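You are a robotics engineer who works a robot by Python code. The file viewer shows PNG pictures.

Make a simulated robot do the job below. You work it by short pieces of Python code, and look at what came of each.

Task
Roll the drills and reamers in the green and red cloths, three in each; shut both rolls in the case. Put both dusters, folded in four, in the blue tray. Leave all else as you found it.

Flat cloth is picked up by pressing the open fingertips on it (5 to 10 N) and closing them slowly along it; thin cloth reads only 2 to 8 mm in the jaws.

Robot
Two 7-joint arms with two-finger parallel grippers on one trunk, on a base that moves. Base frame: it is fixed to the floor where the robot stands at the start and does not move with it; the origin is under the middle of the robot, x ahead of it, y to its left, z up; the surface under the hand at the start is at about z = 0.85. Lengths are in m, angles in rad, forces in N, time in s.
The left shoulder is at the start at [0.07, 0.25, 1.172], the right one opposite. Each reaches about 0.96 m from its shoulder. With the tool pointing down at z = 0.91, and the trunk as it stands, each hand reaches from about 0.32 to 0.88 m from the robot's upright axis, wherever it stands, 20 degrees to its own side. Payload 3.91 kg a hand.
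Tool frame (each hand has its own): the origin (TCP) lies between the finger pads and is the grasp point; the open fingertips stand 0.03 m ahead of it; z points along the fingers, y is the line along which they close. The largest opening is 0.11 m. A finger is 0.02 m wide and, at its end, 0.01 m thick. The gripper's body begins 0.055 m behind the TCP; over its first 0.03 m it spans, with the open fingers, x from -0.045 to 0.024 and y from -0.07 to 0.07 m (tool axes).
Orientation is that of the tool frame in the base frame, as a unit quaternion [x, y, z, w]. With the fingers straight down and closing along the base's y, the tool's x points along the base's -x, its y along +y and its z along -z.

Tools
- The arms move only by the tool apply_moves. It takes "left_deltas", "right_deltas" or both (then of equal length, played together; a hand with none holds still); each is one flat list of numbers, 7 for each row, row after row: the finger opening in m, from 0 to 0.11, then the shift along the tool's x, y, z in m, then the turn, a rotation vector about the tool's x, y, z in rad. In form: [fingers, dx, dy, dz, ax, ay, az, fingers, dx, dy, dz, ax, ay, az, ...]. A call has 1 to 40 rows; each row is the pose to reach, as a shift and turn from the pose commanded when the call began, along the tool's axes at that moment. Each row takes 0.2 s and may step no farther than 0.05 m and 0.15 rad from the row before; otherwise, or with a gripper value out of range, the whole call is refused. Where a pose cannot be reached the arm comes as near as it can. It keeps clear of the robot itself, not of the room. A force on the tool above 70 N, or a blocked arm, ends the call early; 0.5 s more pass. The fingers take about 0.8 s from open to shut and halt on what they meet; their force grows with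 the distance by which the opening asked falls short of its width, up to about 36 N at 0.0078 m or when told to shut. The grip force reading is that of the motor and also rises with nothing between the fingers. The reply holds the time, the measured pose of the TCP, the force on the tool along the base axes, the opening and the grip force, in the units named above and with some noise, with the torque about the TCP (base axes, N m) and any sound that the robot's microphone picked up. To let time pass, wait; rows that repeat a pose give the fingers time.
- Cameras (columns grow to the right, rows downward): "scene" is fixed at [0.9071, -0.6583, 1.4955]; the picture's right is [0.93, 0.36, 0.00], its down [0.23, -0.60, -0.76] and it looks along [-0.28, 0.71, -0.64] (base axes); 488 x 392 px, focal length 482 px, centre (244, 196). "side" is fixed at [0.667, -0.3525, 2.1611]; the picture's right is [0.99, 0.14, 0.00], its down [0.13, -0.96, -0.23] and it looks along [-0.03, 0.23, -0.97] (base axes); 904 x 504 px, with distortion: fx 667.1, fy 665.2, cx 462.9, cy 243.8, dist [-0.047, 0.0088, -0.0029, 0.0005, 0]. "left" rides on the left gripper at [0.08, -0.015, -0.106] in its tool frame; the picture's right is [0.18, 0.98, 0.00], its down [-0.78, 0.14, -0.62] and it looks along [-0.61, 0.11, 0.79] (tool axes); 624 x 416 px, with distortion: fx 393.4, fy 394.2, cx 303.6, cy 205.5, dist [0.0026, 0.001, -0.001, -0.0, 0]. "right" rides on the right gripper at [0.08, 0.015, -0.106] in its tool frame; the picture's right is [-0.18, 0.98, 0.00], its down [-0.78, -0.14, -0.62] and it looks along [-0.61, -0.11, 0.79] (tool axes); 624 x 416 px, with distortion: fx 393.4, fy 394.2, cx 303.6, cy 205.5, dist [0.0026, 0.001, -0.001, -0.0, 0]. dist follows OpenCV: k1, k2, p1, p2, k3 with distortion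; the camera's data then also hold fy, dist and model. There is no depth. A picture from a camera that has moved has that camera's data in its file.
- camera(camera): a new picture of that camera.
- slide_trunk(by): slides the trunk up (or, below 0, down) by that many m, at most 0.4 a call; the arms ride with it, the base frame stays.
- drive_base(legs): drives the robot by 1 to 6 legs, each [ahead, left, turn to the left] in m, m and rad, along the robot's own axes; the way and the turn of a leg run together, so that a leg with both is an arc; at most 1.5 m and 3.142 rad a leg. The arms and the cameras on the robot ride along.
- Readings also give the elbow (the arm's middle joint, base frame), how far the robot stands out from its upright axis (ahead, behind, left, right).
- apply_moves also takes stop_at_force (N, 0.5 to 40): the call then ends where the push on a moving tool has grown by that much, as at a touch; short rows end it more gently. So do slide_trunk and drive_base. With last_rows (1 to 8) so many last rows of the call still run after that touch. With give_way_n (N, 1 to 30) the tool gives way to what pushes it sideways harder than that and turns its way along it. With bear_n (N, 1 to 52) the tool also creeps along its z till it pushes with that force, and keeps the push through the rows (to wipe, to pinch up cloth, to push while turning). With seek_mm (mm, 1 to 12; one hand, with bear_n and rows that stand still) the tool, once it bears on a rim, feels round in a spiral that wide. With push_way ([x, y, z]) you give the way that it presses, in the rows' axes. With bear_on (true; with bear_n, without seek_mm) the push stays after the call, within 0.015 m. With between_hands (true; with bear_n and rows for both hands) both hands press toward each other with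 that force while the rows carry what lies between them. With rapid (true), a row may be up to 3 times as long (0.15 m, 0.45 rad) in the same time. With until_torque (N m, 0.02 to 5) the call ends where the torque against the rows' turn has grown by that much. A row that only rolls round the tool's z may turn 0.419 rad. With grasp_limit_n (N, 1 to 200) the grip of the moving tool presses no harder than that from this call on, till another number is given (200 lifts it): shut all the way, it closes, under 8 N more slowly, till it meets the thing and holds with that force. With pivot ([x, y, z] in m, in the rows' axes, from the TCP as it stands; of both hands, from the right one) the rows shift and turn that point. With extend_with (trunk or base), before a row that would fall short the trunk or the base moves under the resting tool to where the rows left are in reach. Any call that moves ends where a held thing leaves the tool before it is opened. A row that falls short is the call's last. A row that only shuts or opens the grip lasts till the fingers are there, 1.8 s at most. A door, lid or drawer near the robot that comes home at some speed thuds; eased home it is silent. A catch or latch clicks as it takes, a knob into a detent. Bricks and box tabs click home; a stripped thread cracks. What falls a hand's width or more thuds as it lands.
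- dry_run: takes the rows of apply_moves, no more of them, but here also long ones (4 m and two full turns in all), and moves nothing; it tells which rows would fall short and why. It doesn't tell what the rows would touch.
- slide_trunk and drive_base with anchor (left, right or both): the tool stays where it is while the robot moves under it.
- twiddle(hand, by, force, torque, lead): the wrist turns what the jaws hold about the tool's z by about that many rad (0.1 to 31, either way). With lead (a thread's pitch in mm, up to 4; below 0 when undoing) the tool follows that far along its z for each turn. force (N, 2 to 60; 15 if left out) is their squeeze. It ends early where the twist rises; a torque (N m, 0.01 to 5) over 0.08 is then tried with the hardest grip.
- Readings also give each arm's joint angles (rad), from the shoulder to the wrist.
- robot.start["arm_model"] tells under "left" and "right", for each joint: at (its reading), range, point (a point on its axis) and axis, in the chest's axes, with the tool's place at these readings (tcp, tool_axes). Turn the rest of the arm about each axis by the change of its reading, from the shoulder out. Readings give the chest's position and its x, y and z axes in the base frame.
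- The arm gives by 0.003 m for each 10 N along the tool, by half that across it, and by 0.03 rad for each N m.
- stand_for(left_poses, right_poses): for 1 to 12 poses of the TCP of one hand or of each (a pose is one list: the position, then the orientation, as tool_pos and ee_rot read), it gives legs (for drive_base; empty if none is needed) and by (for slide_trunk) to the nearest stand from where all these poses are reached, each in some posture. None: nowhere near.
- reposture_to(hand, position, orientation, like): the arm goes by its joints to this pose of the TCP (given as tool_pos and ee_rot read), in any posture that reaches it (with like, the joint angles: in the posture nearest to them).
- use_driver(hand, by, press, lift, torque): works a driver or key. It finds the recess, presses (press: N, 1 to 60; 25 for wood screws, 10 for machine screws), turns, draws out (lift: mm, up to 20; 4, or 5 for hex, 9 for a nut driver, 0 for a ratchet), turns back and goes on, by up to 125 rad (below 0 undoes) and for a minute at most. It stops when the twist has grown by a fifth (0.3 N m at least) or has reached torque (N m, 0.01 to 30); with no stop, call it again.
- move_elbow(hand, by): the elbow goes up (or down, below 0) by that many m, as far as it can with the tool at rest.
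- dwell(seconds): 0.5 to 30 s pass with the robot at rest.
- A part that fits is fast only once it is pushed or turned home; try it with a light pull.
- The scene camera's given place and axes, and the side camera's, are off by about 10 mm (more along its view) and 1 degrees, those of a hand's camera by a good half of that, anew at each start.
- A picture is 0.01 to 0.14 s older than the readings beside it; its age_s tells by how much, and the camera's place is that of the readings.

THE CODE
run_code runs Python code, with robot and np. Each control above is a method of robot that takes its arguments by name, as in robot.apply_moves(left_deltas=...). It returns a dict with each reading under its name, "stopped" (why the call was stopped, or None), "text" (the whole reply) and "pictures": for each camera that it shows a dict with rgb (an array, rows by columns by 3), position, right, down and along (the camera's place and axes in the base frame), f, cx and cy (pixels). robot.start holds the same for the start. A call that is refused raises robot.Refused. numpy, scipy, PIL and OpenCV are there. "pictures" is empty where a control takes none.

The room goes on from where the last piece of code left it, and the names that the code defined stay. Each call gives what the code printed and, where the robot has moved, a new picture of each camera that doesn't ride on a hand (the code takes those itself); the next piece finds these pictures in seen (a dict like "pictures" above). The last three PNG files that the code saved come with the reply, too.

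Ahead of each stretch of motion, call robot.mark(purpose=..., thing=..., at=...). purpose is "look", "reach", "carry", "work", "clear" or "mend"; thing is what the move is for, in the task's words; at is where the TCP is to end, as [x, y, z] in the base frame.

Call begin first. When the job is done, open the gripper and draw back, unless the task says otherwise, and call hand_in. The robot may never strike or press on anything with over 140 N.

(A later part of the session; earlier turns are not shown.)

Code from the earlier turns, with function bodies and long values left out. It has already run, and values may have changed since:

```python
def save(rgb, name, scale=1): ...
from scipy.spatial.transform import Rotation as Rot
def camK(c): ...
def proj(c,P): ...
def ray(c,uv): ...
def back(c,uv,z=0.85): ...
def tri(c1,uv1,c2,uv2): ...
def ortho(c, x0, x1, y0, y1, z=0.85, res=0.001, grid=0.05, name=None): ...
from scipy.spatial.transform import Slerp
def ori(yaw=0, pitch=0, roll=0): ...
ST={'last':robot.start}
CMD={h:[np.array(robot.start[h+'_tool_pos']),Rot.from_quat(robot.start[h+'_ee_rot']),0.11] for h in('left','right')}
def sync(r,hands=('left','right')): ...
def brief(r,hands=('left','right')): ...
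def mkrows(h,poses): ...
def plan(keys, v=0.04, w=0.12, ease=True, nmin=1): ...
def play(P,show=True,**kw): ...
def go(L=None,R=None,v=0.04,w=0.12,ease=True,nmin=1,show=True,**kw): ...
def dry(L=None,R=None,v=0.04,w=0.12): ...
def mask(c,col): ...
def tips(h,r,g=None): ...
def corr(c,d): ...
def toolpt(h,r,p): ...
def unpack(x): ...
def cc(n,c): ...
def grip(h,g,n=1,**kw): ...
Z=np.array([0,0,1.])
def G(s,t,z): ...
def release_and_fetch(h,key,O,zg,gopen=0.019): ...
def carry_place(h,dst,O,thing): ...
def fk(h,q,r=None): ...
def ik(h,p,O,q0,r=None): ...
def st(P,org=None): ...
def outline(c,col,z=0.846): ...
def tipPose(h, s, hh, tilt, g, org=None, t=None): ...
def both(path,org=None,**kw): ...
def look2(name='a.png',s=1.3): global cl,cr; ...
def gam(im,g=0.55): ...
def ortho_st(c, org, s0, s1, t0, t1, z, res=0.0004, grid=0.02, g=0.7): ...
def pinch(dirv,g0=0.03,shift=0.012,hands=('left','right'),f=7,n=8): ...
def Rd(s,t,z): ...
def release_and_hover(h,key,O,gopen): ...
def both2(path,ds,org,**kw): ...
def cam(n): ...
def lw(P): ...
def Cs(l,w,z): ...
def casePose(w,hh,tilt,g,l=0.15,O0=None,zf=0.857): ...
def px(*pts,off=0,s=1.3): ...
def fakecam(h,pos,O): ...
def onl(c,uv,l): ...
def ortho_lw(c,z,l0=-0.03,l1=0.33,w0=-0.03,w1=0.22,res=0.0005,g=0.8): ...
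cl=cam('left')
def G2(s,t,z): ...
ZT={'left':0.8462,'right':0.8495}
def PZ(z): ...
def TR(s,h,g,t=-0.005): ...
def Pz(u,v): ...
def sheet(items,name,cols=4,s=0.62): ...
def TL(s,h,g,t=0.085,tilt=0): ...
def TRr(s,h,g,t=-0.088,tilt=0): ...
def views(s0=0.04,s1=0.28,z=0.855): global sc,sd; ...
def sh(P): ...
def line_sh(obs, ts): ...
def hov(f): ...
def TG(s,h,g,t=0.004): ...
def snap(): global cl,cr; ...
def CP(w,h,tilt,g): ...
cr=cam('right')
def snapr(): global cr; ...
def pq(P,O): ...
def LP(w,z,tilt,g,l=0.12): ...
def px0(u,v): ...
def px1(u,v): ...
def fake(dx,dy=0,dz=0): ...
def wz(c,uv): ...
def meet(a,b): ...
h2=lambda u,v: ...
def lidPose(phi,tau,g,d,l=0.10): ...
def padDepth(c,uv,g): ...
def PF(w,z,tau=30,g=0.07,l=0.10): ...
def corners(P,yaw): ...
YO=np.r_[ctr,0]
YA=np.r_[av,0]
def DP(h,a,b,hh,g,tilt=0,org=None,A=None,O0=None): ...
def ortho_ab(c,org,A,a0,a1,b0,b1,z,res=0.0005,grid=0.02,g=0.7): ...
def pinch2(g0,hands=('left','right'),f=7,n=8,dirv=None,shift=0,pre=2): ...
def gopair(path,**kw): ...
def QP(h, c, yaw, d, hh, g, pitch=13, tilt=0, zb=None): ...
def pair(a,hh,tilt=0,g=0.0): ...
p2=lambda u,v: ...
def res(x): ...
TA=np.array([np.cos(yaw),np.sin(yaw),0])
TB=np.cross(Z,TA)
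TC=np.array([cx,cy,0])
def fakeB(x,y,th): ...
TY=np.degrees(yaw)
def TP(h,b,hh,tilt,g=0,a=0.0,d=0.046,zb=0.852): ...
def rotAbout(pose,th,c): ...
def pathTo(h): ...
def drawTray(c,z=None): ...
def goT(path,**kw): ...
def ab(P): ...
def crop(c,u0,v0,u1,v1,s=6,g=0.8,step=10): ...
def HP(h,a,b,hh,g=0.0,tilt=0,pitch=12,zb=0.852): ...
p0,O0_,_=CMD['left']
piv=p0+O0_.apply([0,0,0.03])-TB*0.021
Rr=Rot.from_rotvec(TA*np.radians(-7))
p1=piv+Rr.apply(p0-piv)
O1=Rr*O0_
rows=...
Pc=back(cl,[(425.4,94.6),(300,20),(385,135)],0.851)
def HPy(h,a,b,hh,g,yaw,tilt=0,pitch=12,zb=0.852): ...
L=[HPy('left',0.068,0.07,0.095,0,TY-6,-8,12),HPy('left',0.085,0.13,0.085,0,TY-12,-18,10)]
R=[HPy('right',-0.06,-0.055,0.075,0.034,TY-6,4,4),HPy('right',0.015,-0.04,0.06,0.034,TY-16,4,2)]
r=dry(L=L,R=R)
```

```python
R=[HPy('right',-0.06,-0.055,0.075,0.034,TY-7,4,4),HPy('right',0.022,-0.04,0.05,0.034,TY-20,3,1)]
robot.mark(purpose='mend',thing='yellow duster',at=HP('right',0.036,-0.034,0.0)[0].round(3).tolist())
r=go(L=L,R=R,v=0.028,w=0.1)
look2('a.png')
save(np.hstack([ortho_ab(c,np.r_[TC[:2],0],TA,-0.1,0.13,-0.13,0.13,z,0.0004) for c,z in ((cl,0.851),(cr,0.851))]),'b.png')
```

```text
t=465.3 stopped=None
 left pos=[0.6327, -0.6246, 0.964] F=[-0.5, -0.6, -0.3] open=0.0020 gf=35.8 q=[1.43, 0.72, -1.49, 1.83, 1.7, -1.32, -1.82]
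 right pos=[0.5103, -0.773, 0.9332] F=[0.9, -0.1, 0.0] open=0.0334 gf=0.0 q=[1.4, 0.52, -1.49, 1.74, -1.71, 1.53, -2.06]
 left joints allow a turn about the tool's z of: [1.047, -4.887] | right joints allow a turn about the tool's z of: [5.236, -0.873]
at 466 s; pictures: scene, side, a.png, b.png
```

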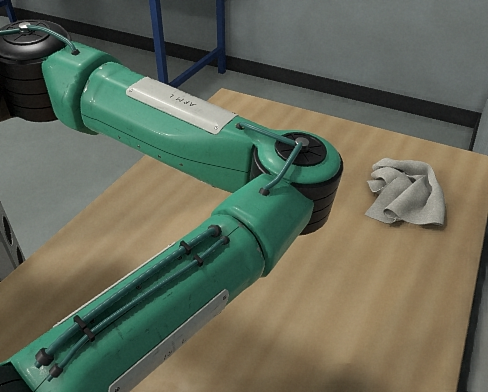

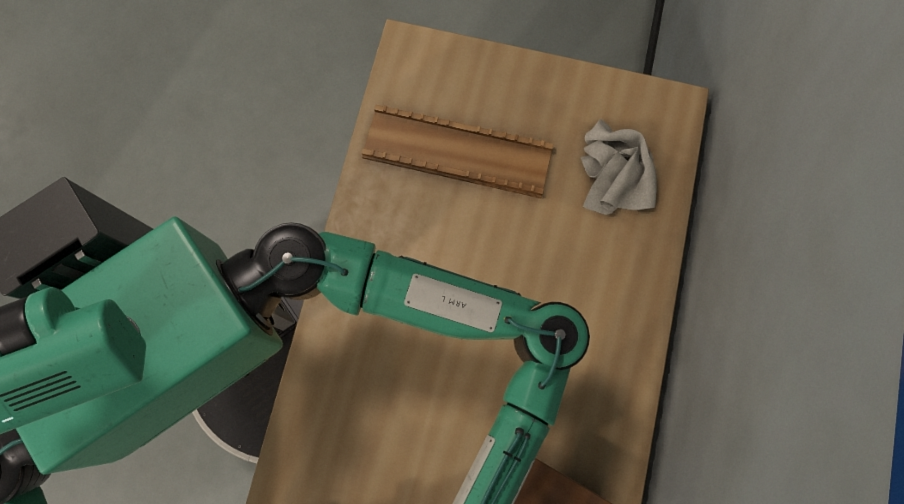

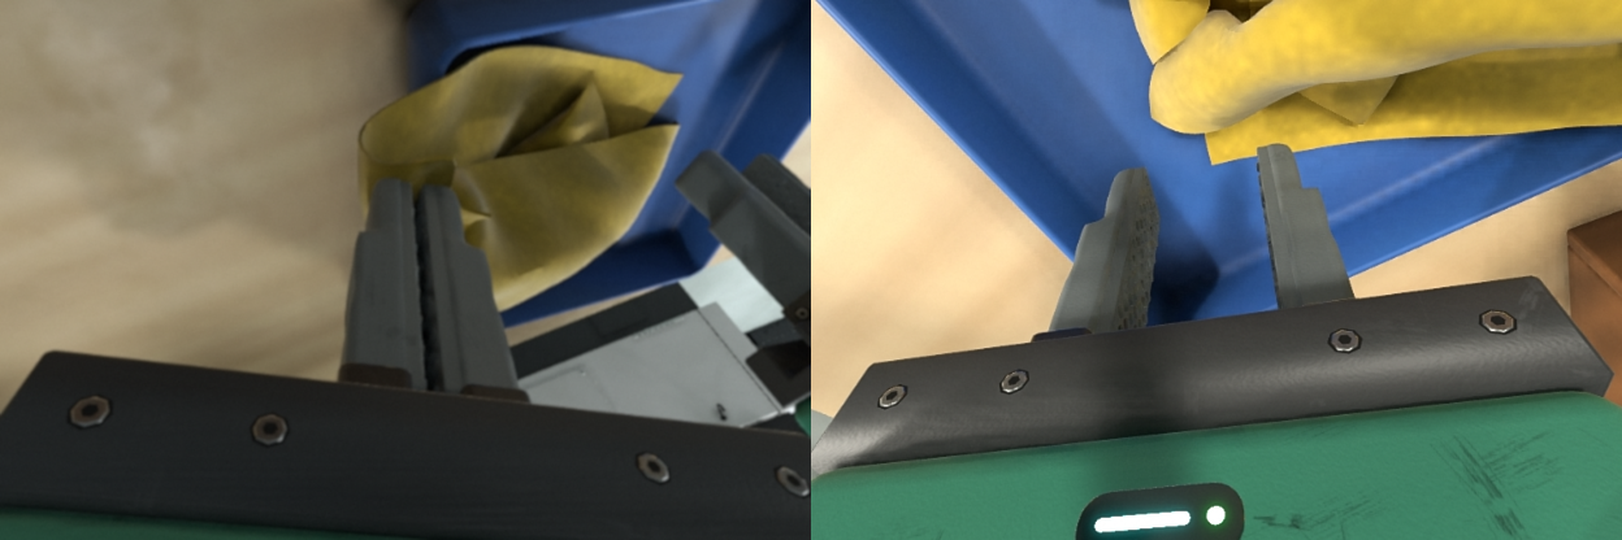

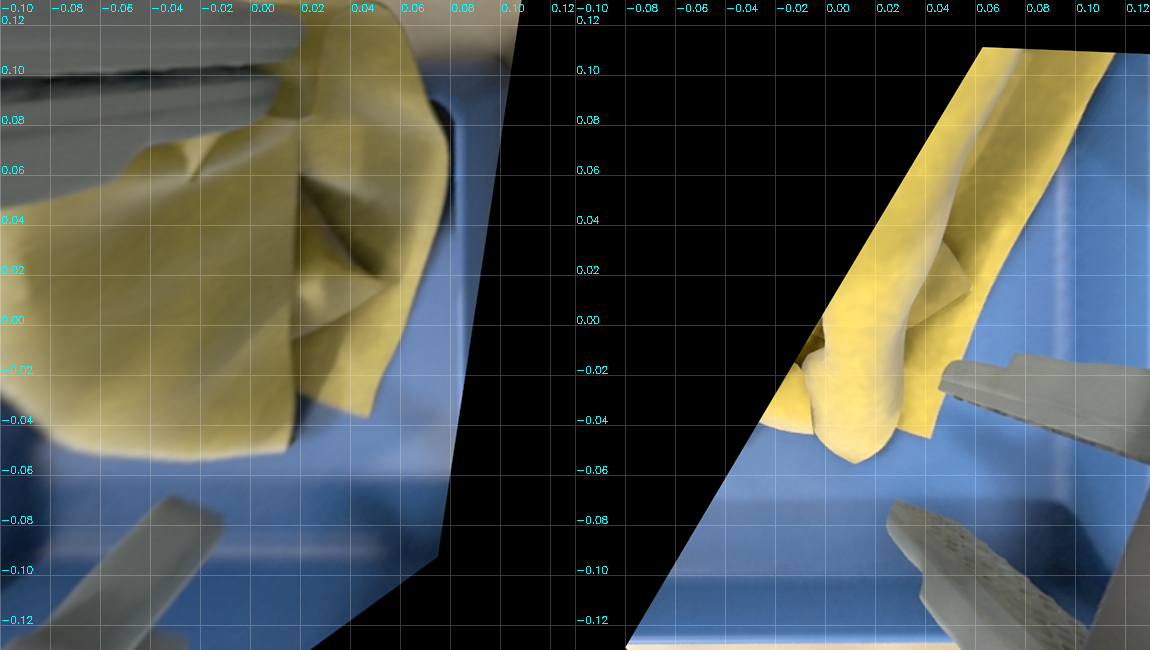

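```python
e=np.array([0.37,0.93]); n_=np.array([-0.93,0.37]); c0=np.array([0.042,-0.045])
pc=c0+e*(0.007+0.0155)+n_*0.0075; print(pc)
robot.mark(purpose='mend',thing='yellow duster',at=HP('right',pc[0],pc[1],0.0)[0].round(3).tolist())
r=go(R=[HPy('right',pc[0]+0.006,pc[1]-0.004,0.028,0.031,TY-22,0,0),HPy('right',pc[0],pc[1],0.007,0.031,TY-22,0,0)],v=[0.02,0.012],w=0.08)
look2('a.png')
```

```text
[ 0.04335 -0.0213 ]
t=467.6 stopped=None
 right pos=[0.5374, -0.7617, 0.8906] F=[1.0, 0.1, 0.2] open=0.0304 gf=0.1 q=[1.36, 0.42, -1.54, 1.63, -1.77, 1.52, -2.02]
 right joints allow a turn about the tool's z of: [5.236, -0.873]
at 468 s; pictures: scene, side, a.png
```

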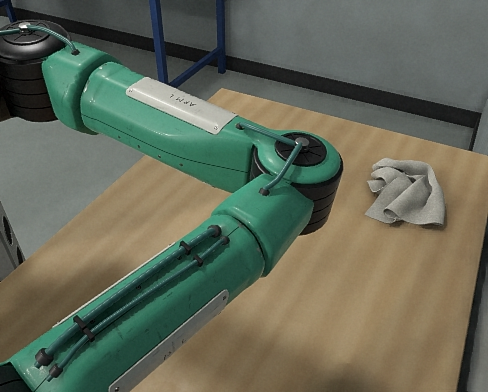

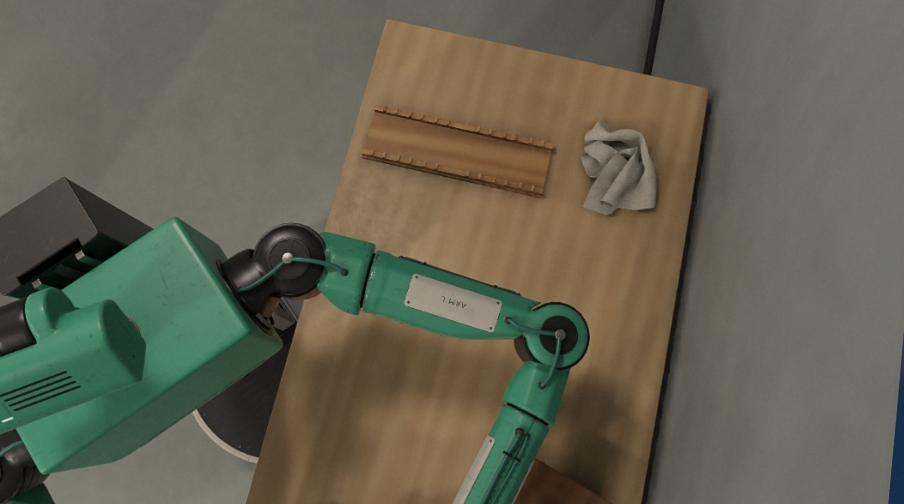

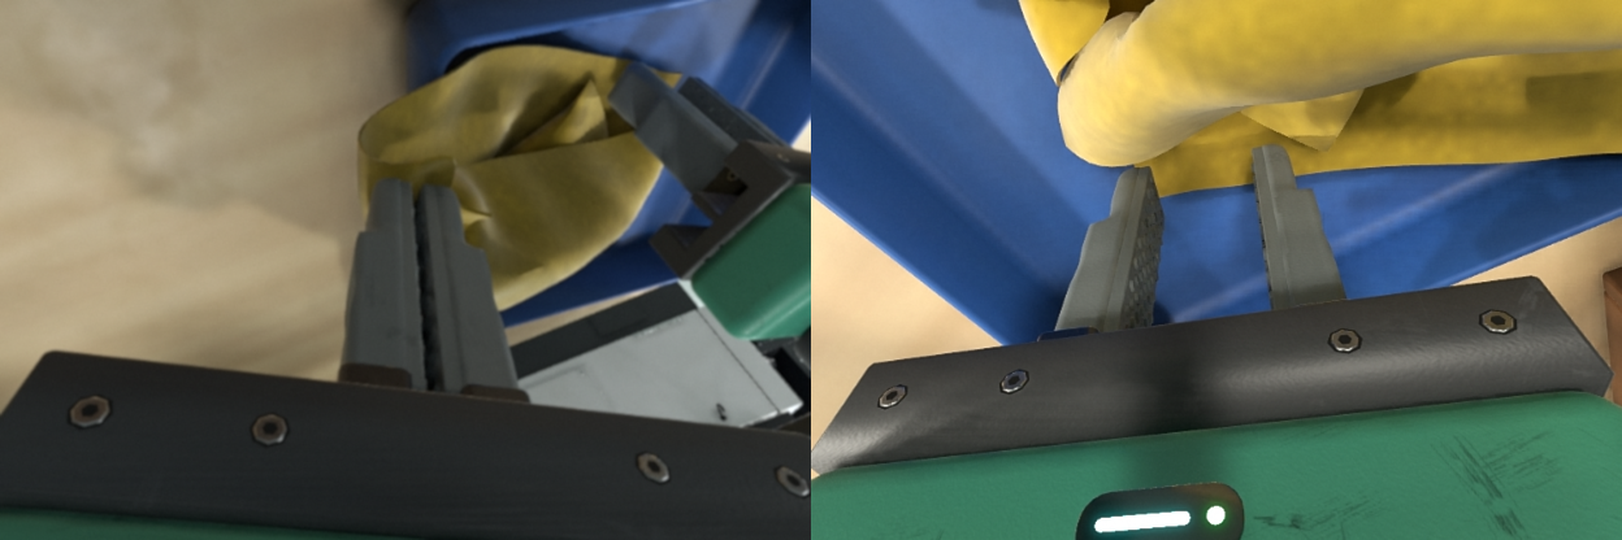

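```python
CMD['right'][0]=CMD['right'][0]
robot.mark(purpose='mend',thing='yellow duster',at=HP('right',pc[0],pc[1],0.0)[0].round(3).tolist())
p0,O0_,_=CMD['right']; p1=p0+(TA*0.93-TB*0.37)*0.002
rows=[(p1,O0_,0.031)]*3+[(p1,O0_,0.031*max(0,1-i/7)) for i in range(1,10)]
r=play({'right':rows},bear_n=7)
CMD['right'][0]=CMD['right'][0]-Z*0.002
BC=np.array([0.172,-0.301]); HD=np.degrees(-0.805)
def RP(h,rad,lat,z,g=0.0,tilt=0,lean=0,hd=None,bc=None,yaw=0):
    # tip at rad ahead, lat left of the base; anti-parallel hands; tilt>0: bodies lean outward; lean>0: bodies lean toward the robot
    hd=HD if hd is None else hd; bc=BC if bc is None else bc
    A=np.array([np.cos(np.radians(hd)),np.sin(np.radians(hd)),0]); B=np.cross(Z,A); s=1 if h=='left' else -1
    O=Rot.from_rotvec(-B*np.radians(lean))*Rot.from_rotvec(-s*A*np.radians(tilt))*ori(hd+yaw-180 if h=='left' else hd+yaw,0)
    tip=np.r_[bc,0]+rad*A+lat*B+Z*(z+ZT[h]-0.848)
    return (tip-O.apply([0,0,0.03]),O,g)
print(ZT)
for h in ('left','right'):
    t=CMD[h][0]+CMD[h][1].apply([0,0,0.03])-np.r_[BC,0]; A_=np.array([np.cos(-0.805),np.sin(-0.805),0]); print(h,t@A_,t@np.cross(Z,A_),t[2])
L=[RP('left',0.55,0.085,0.99,0,20),RP('left',0.53,0.095,1.08,0,30),RP('left',0.51,0.097,1.2,0,38)]
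R=[RP('right',0.57,-0.085,0.94,0,10),RP('right',0.535,-0.095,1.07,0,28),RP('right',0.51,-0.097,1.2,0,38)]
r=dry(L=L,R=R)
```

```text
t=471.6 stopped=None
 right pos=[0.5392, -0.7624, 0.8825] F=[0.3, -0.7, 8.5] open=0.0000 gf=27.7 q=[1.35, 0.41, -1.55, 1.62, -1.78, 1.51, -2.02]
 right joints allow a turn about the tool's z of: [5.236, -0.873]
{'left': 0.8462, 'right': 0.8495}
left 0.5516867782468137 0.09793672083668499 0.9369364817766692
right 0.5872342720064733 -0.05524830899665275 0.8505006002581109
11 rows: every row is in reach
at 472 s; pictures: scene, side
```

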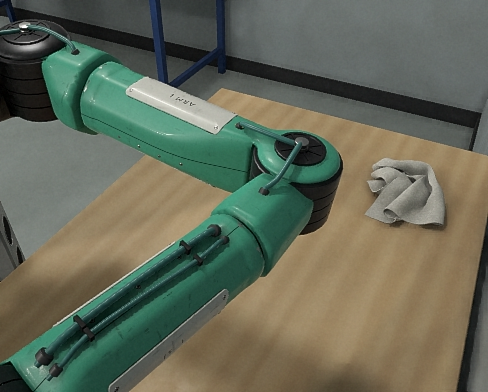

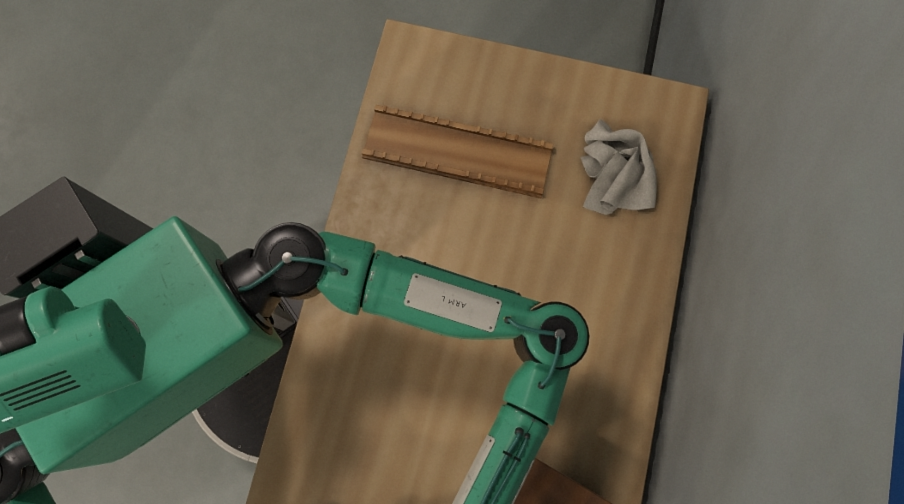

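```python
look2('a.png'); save(crop(cr,180,20,460,220,5,g=0.8),'b.png')
```

```text
at 472 s; pictures: a.png, b.png
```

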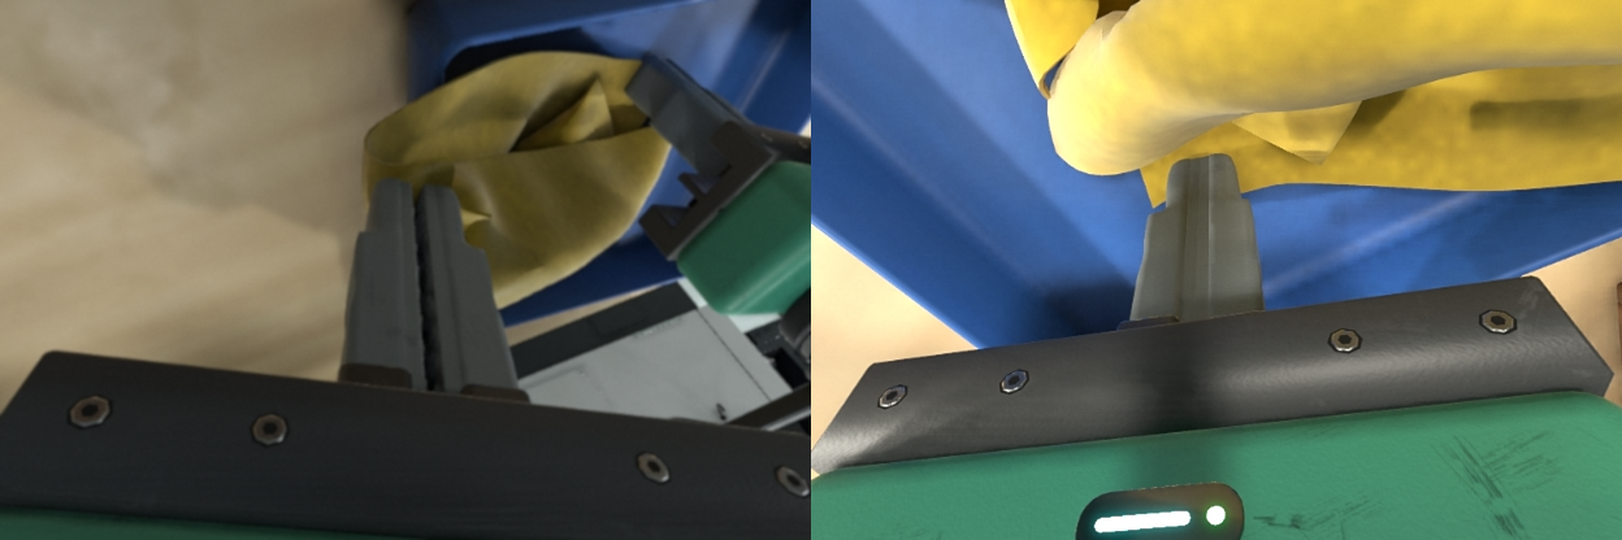

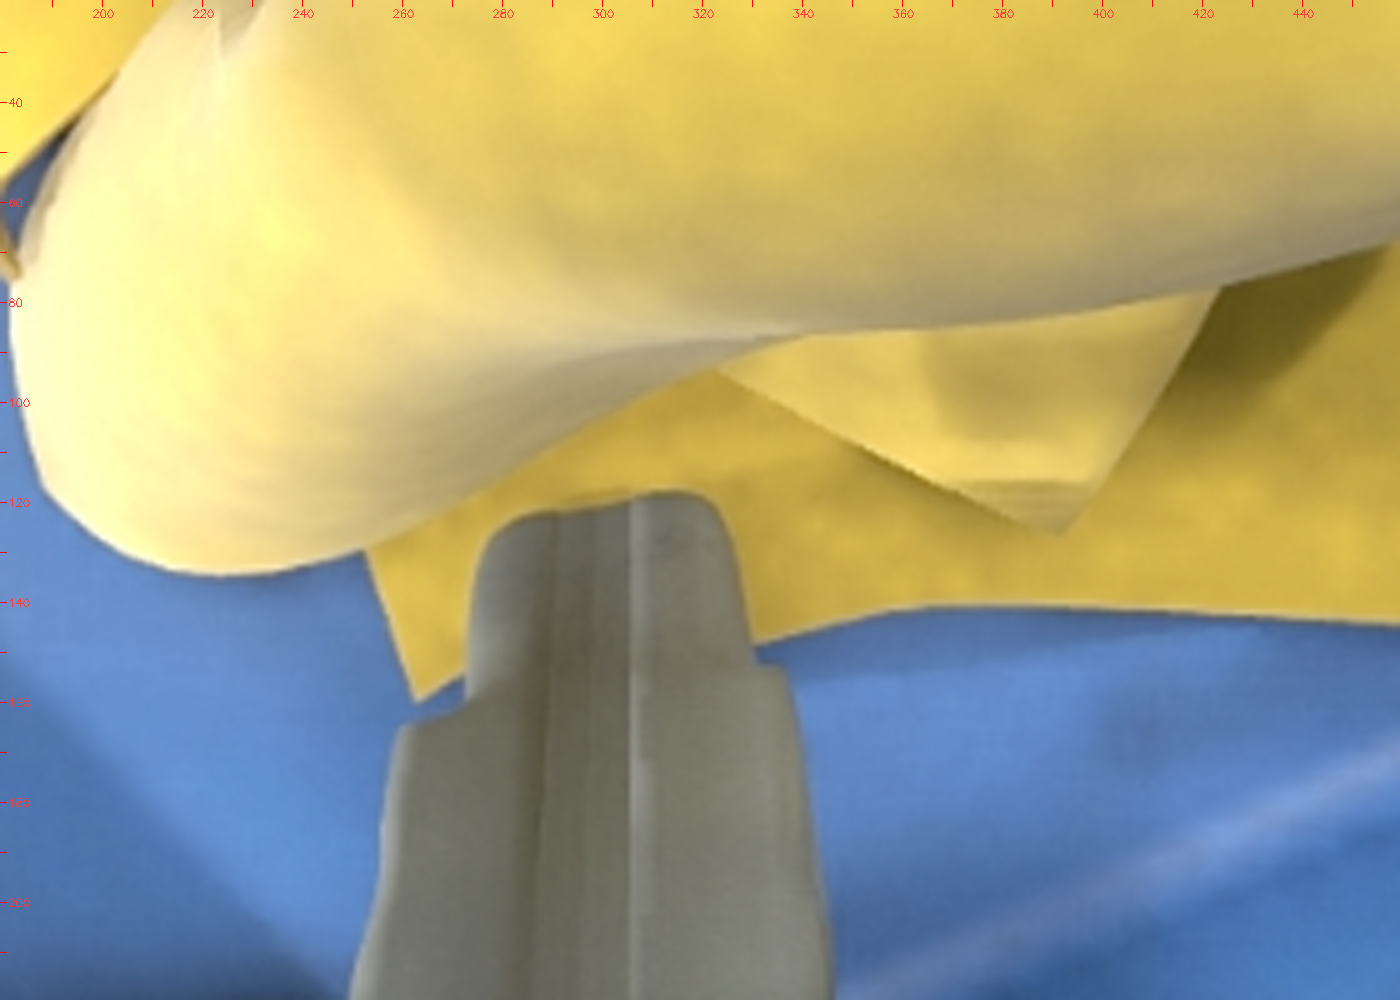

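```python
Pm=back(cr,[(262.5,160),(252.5,130),(330,148),(360,141),(391.5,126.5),(322,93),(423,77)],0.851); print(ab(Pm))
tip=CMD['right'][0]+CMD['right'][1].apply([0,0,0.03]); print(ab(tip)); print(ab(back(cr,[(298,120)],0.852)))
q=ab(Pm)[:,:2]; e=(q[2]-q[0])/np.linalg.norm(q[2]-q[0]); print(np.degrees(np.arctan2(e[1],e[0])))
e=np.array([0.37,0.93]); n_=np.array([-0.93,0.37]); print(np.c_[(q-q[0])@e,(q-q[0])@n_].round(4), (ab(tip)[0,:2]-q[0])@e,(ab(tip)[0,:2]-q[0])@n_)
```

```text
[[ 0.0437 -0.0429  0.851 ]
 [ 0.03   -0.0379  0.851 ]
 [ 0.054  -0.0154  0.851 ]
 [ 0.0578 -0.0033  0.851 ]
 [ 0.0587  0.0105  0.851 ]
 [ 0.0317 -0.006   0.851 ]
 [ 0.0464  0.0288  0.851 ]]
[[ 0.0454 -0.0222  0.8505]]
[[ 0.0358 -0.0196  0.852 ]]
69.46679088104595
[[ 0.      0.    ]
 [-0.0004  0.0146]
 [ 0.0294  0.0006]
 [ 0.042   0.0015]
 [ 0.0552  0.0058]
 [ 0.0299  0.0248]
 [ 0.0677  0.024 ]] 0.019880000000000002 0.006077999999999999
at 472 s; pictures: none, as the robot has not moved
```

```python
c0=np.array([0.0437,-0.0429]); pc=c0+e*(0.0035+0.022)+n_*0.003
robot.mark(purpose='mend',thing='yellow duster',at=HP('right',pc[0],pc[1],0.0)[0].round(3).tolist())
Lp=HPy('left',0.078,0.115,0.08,0,TY-12,-22,10)
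pr=HPy('right',pc[0],pc[1],0.008,0.044,TY-22,0,0)
P={'left':[(CMD['left'][0]+(Lp[0]-CMD['left'][0])*s,Slerp([0,1],Rot.concatenate([CMD['left'][1],Lp[1]]))(s),0) for s in (0.2,0.5,0.8,1)],
   'right':[(CMD['right'][0]+Z*0.009,pr[1],0.0),(pr[0]+Z*0.002,pr[1],0.044),(pr[0]+Z*0.001,pr[1],0.044),pr]}
print(robot.dry_run(**{h+'_deltas':mkrows(h,P[h]) for h in P})['text'])
r=play(P)
look2('a.png')
```

```text
every row is in reach
t=473.2 stopped=None
 left pos=[0.623, -0.6347, 0.9577] F=[-0.1, -0.3, 0.0] open=0.0020 gf=36.1 q=[1.4, 0.71, -1.47, 1.84, 1.68, -1.25, -1.82]
 right pos=[0.545, -0.7612, 0.8902] F=[1.2, 0.2, 0.2] open=0.0442 gf=0.1 q=[1.36, 0.4, -1.54, 1.61, -1.77, 1.52, -2.03]
 left joints allow a turn about the tool's z of: [1.047, -4.887] | right joints allow a turn about the tool's z of: [5.236, -0.873]
at 473 s; pictures: scene, side, a.png
```

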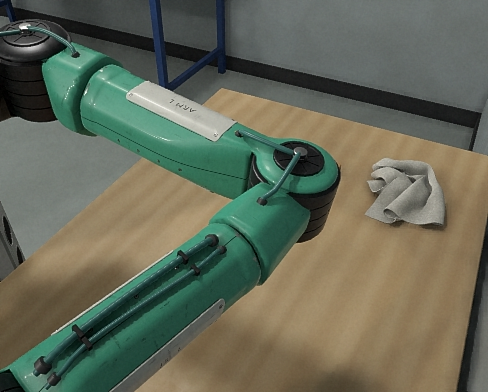

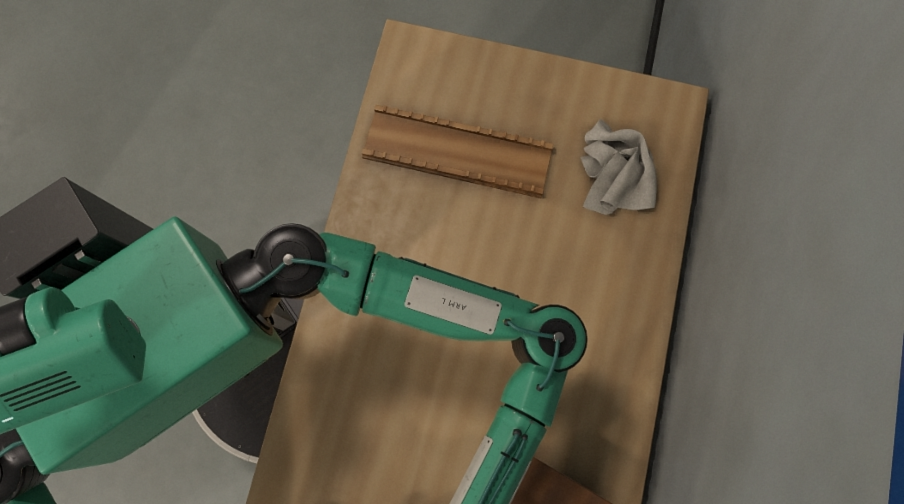

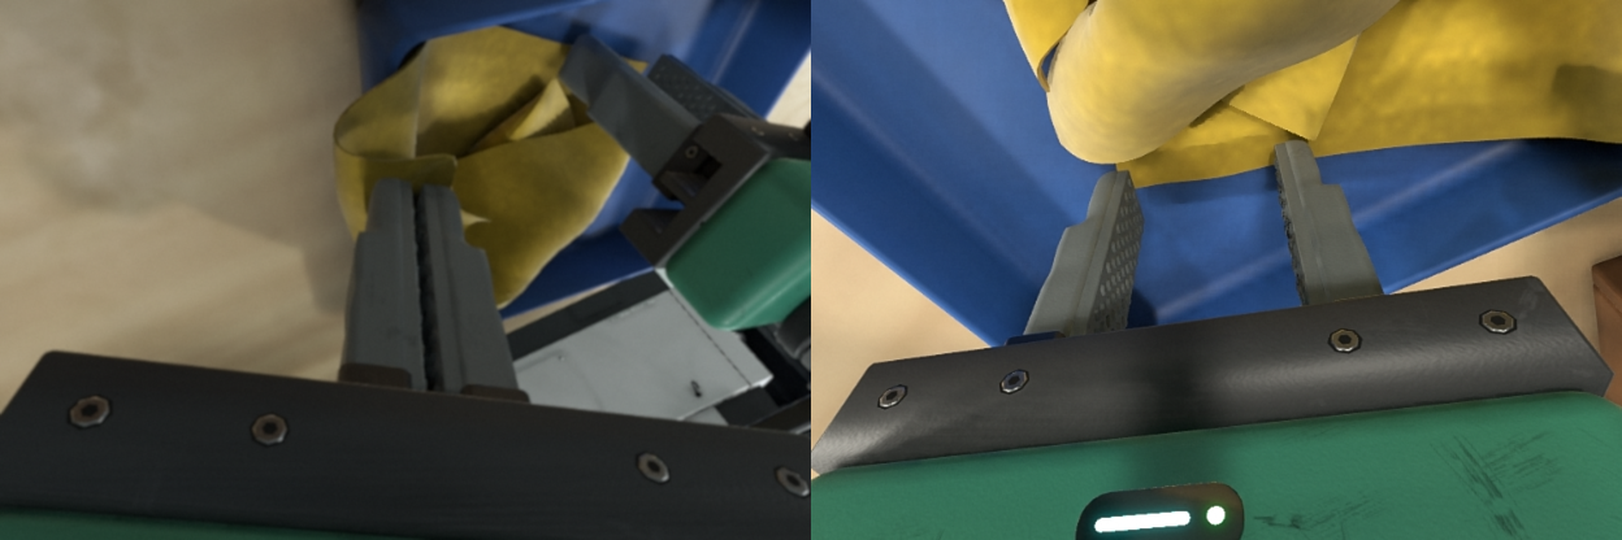

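```python
robot.mark(purpose='mend',thing='yellow duster',at=HP('right',pc[0],pc[1],0.0)[0].round(3).tolist())
r=pinch2(0.044,hands=('right',),n=9,pre=3)
CMD['right'][0]=CMD['right'][0]-Z*0.002
if r['right_opening']>0.0008:
    L=[RP('left',0.548,0.09,0.96,0,22),RP('left',0.535,0.095,1.02,0,27)]
    R=[RP('right',0.585,-0.062,0.885,0,4),RP('right',0.545,-0.085,1.0,0,24)]
    r=go(L=L,R=R,v=[0.018,0.03])
look2('a.png')
```

```text
t=478.0 stopped=None
 right pos=[0.545, -0.7602, 0.8824] F=[1.1, -0.1, 6.3] open=0.0022 gf=35.6 q=[1.35, 0.4, -1.55, 1.6, -1.78, 1.51, -2.03]
 right joints allow a turn about the tool's z of: [5.236, -0.873]
t=480.1 stopped=None
 left pos=[0.6199, -0.6105, 1.0431] F=[-1.1, -1.2, -0.1] open=0.0020 gf=35.7 q=[1.49, 0.8, -1.38, 1.96, 1.76, -1.28, -2.01]
 right pos=[0.4798, -0.7617, 1.0273] F=[1.5, 1.2, 0.1] open=0.0022 gf=36.2 q=[1.37, 0.71, -1.26, 1.9, -1.49, 1.41, -1.97]
 left joints allow a turn about the tool's z of: [0.873, -5.061] | right joints allow a turn about the tool's z of: [4.887, -0.873]
at 480 s; pictures: scene, side, a.png
```

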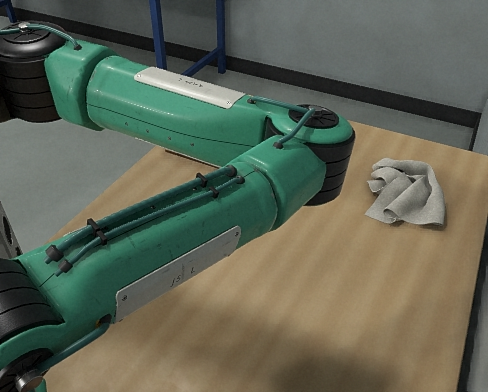

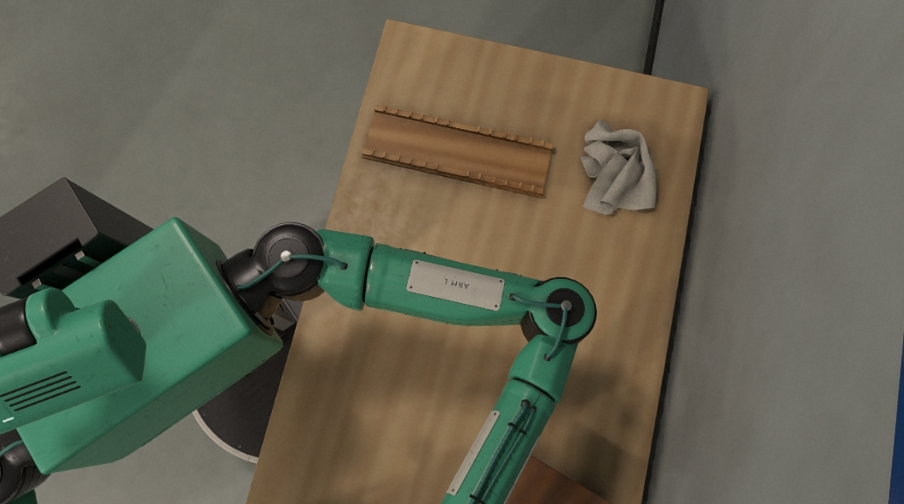

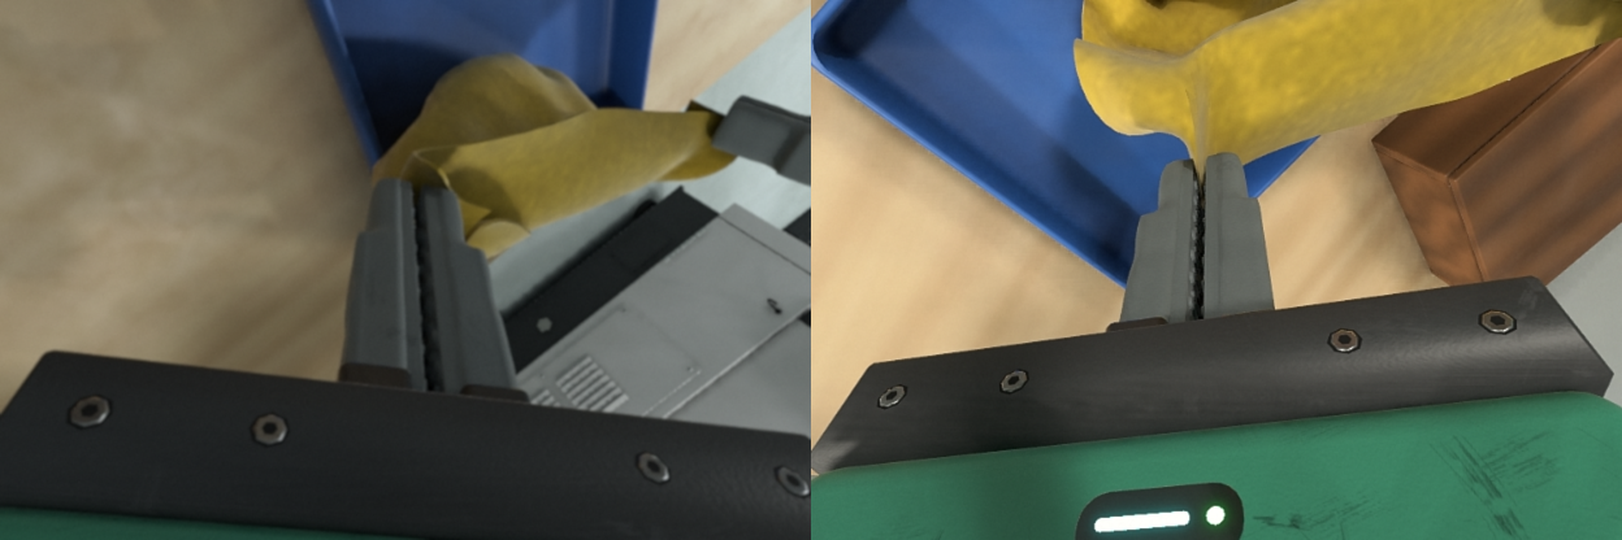

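```python
L=[RP('left',0.52,0.091,1.11,0,35),RP('left',0.5,0.091,1.21,0,40)]
R=[RP('right',0.522,-0.089,1.105,0,34),RP('right',0.5,-0.091,1.21,0,40)]
r=dry(L=L,R=R)
if 'every row' in r['text']:
    robot.mark(purpose='mend',thing='yellow duster',at=L[-1][0].round(3).tolist())
    r=go(L=L,R=R,v=0.035)
    look2('a.png')
```

```text
7 rows: every row is in reach
t=482.2 stopped=None
 left pos=[0.5959, -0.5845, 1.2298] F=[-0.7, -1.1, -0.5] open=0.0020 gf=36.2 q=[1.67, 0.84, -1.14, 1.95, 2.09, -1.35, -1.94]
 right pos=[0.4398, -0.7392, 1.2335] F=[1.4, 0.5, 0.2] open=0.0022 gf=36.2 q=[1.56, 0.78, -0.99, 1.93, -1.13, 1.44, -1.88]
 left joints allow a turn about the tool's z of: [1.047, -5.585] | right joints allow a turn about the tool's z of: [5.76, -1.222]
at 483 s; pictures: scene, side, a.png
```

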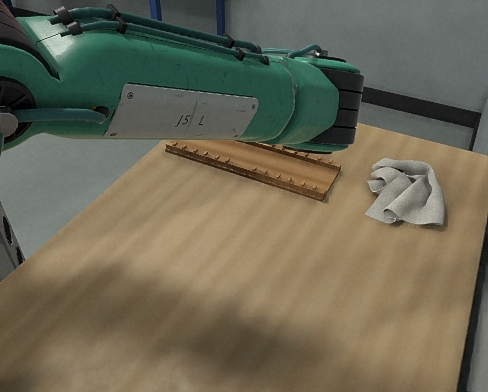

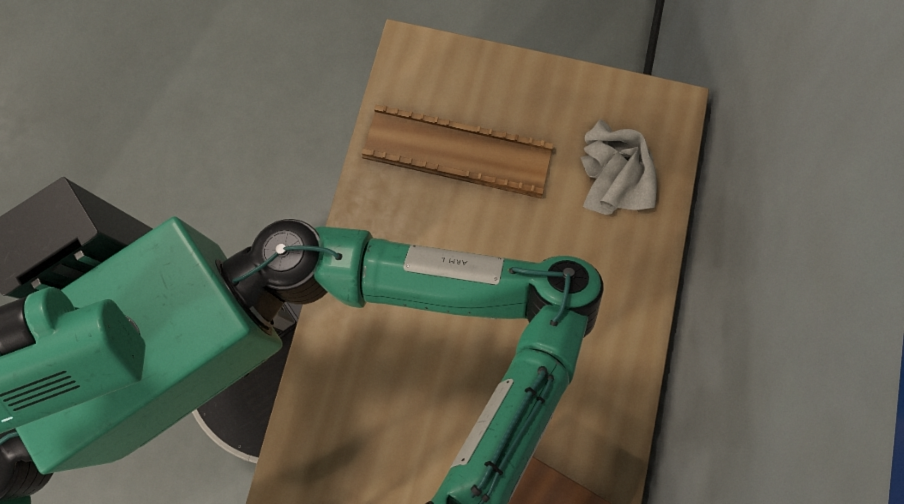

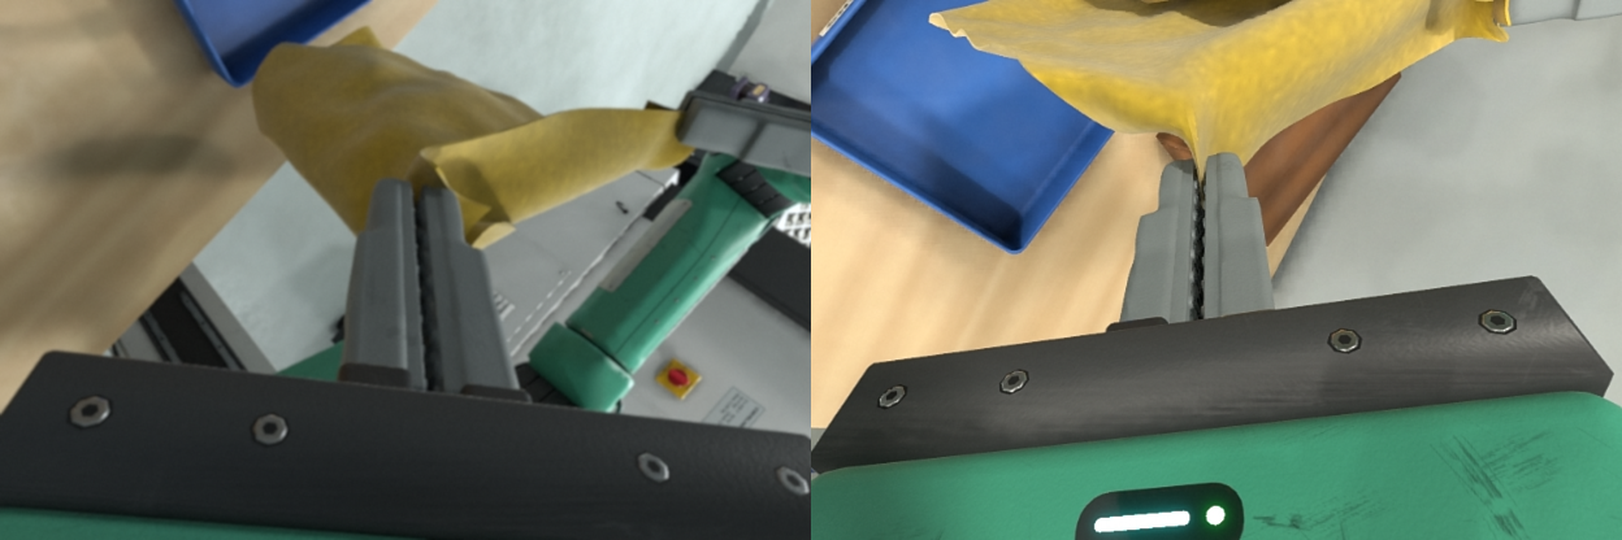

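```python
robot.mark(purpose='mend',thing='yellow duster',at=rotAbout(CMD['left'],53,BC)[0].round(3).tolist())
r=robot.drive_base(legs=[[0,0,0.925]]); ST['last']=r; sync(r); brief(r)
print([l for l in r['text'].split('\n') if l.startswith('robot x')])
look2('a.png')
```

```text
t=486.1 stopped=None
 left pos=[0.6469, -0.1226, 1.2295] F=[0.5, -0.9, -0.4] open=0.0020 gf=35.8 q=[1.66, 0.84, -1.14, 1.95, 2.08, -1.35, -1.94]
 right pos=[0.6811, -0.3402, 1.2331] F=[0.3, 1.1, 0.0] open=0.0022 gf=35.9 q=[1.55, 0.78, -0.99, 1.93, -1.13, 1.44, -1.88]
['robot x, y, heading: [0.168, -0.3047, 0.143]']
at 487 s; pictures: scene, side, a.png
```

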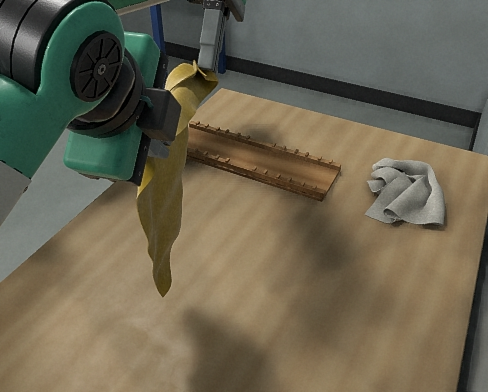

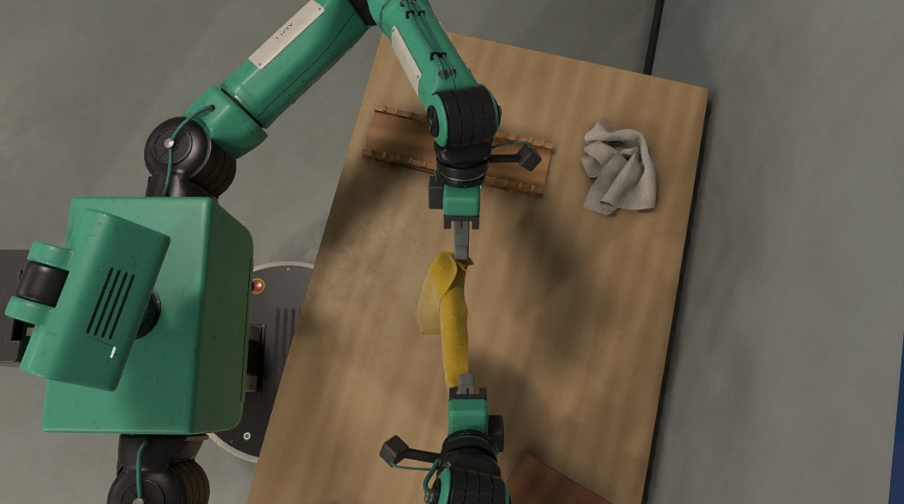

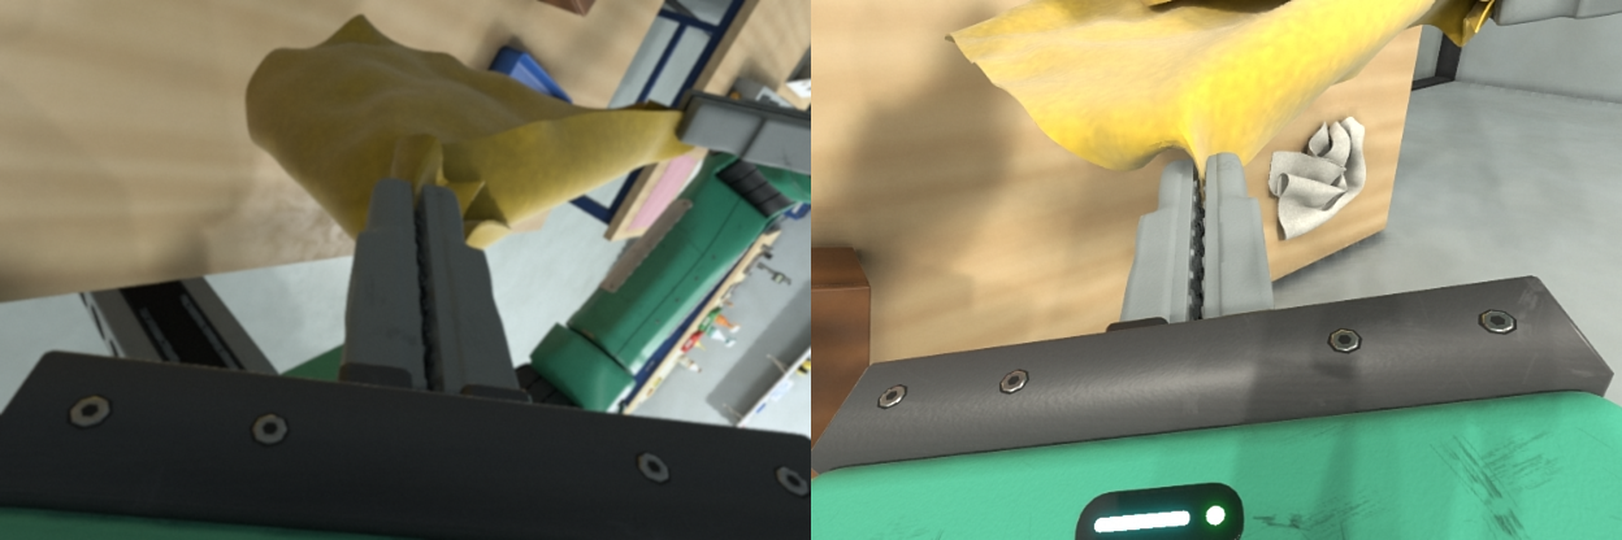

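```python
BC=np.array([0.168,-0.3047]); HD=np.degrees(0.143)
sd=cc('side',seen['side']); sc=cc('scene',seen['scene'])
save(np.hstack([crop(sd,390,225,510,405,6,g=0.65,step=20),crop(sc,110,35,250,305,4,g=0.65,step=20)]),'a.png')
save(crop(cl,170,0,560,220,4,g=0.55,step=20),'b.png'); save(crop(cr,80,0,580,160,3,g=1.2,step=20),'c.png')
```

```text
at 487 s; pictures: a.png, b.png, c.png
```

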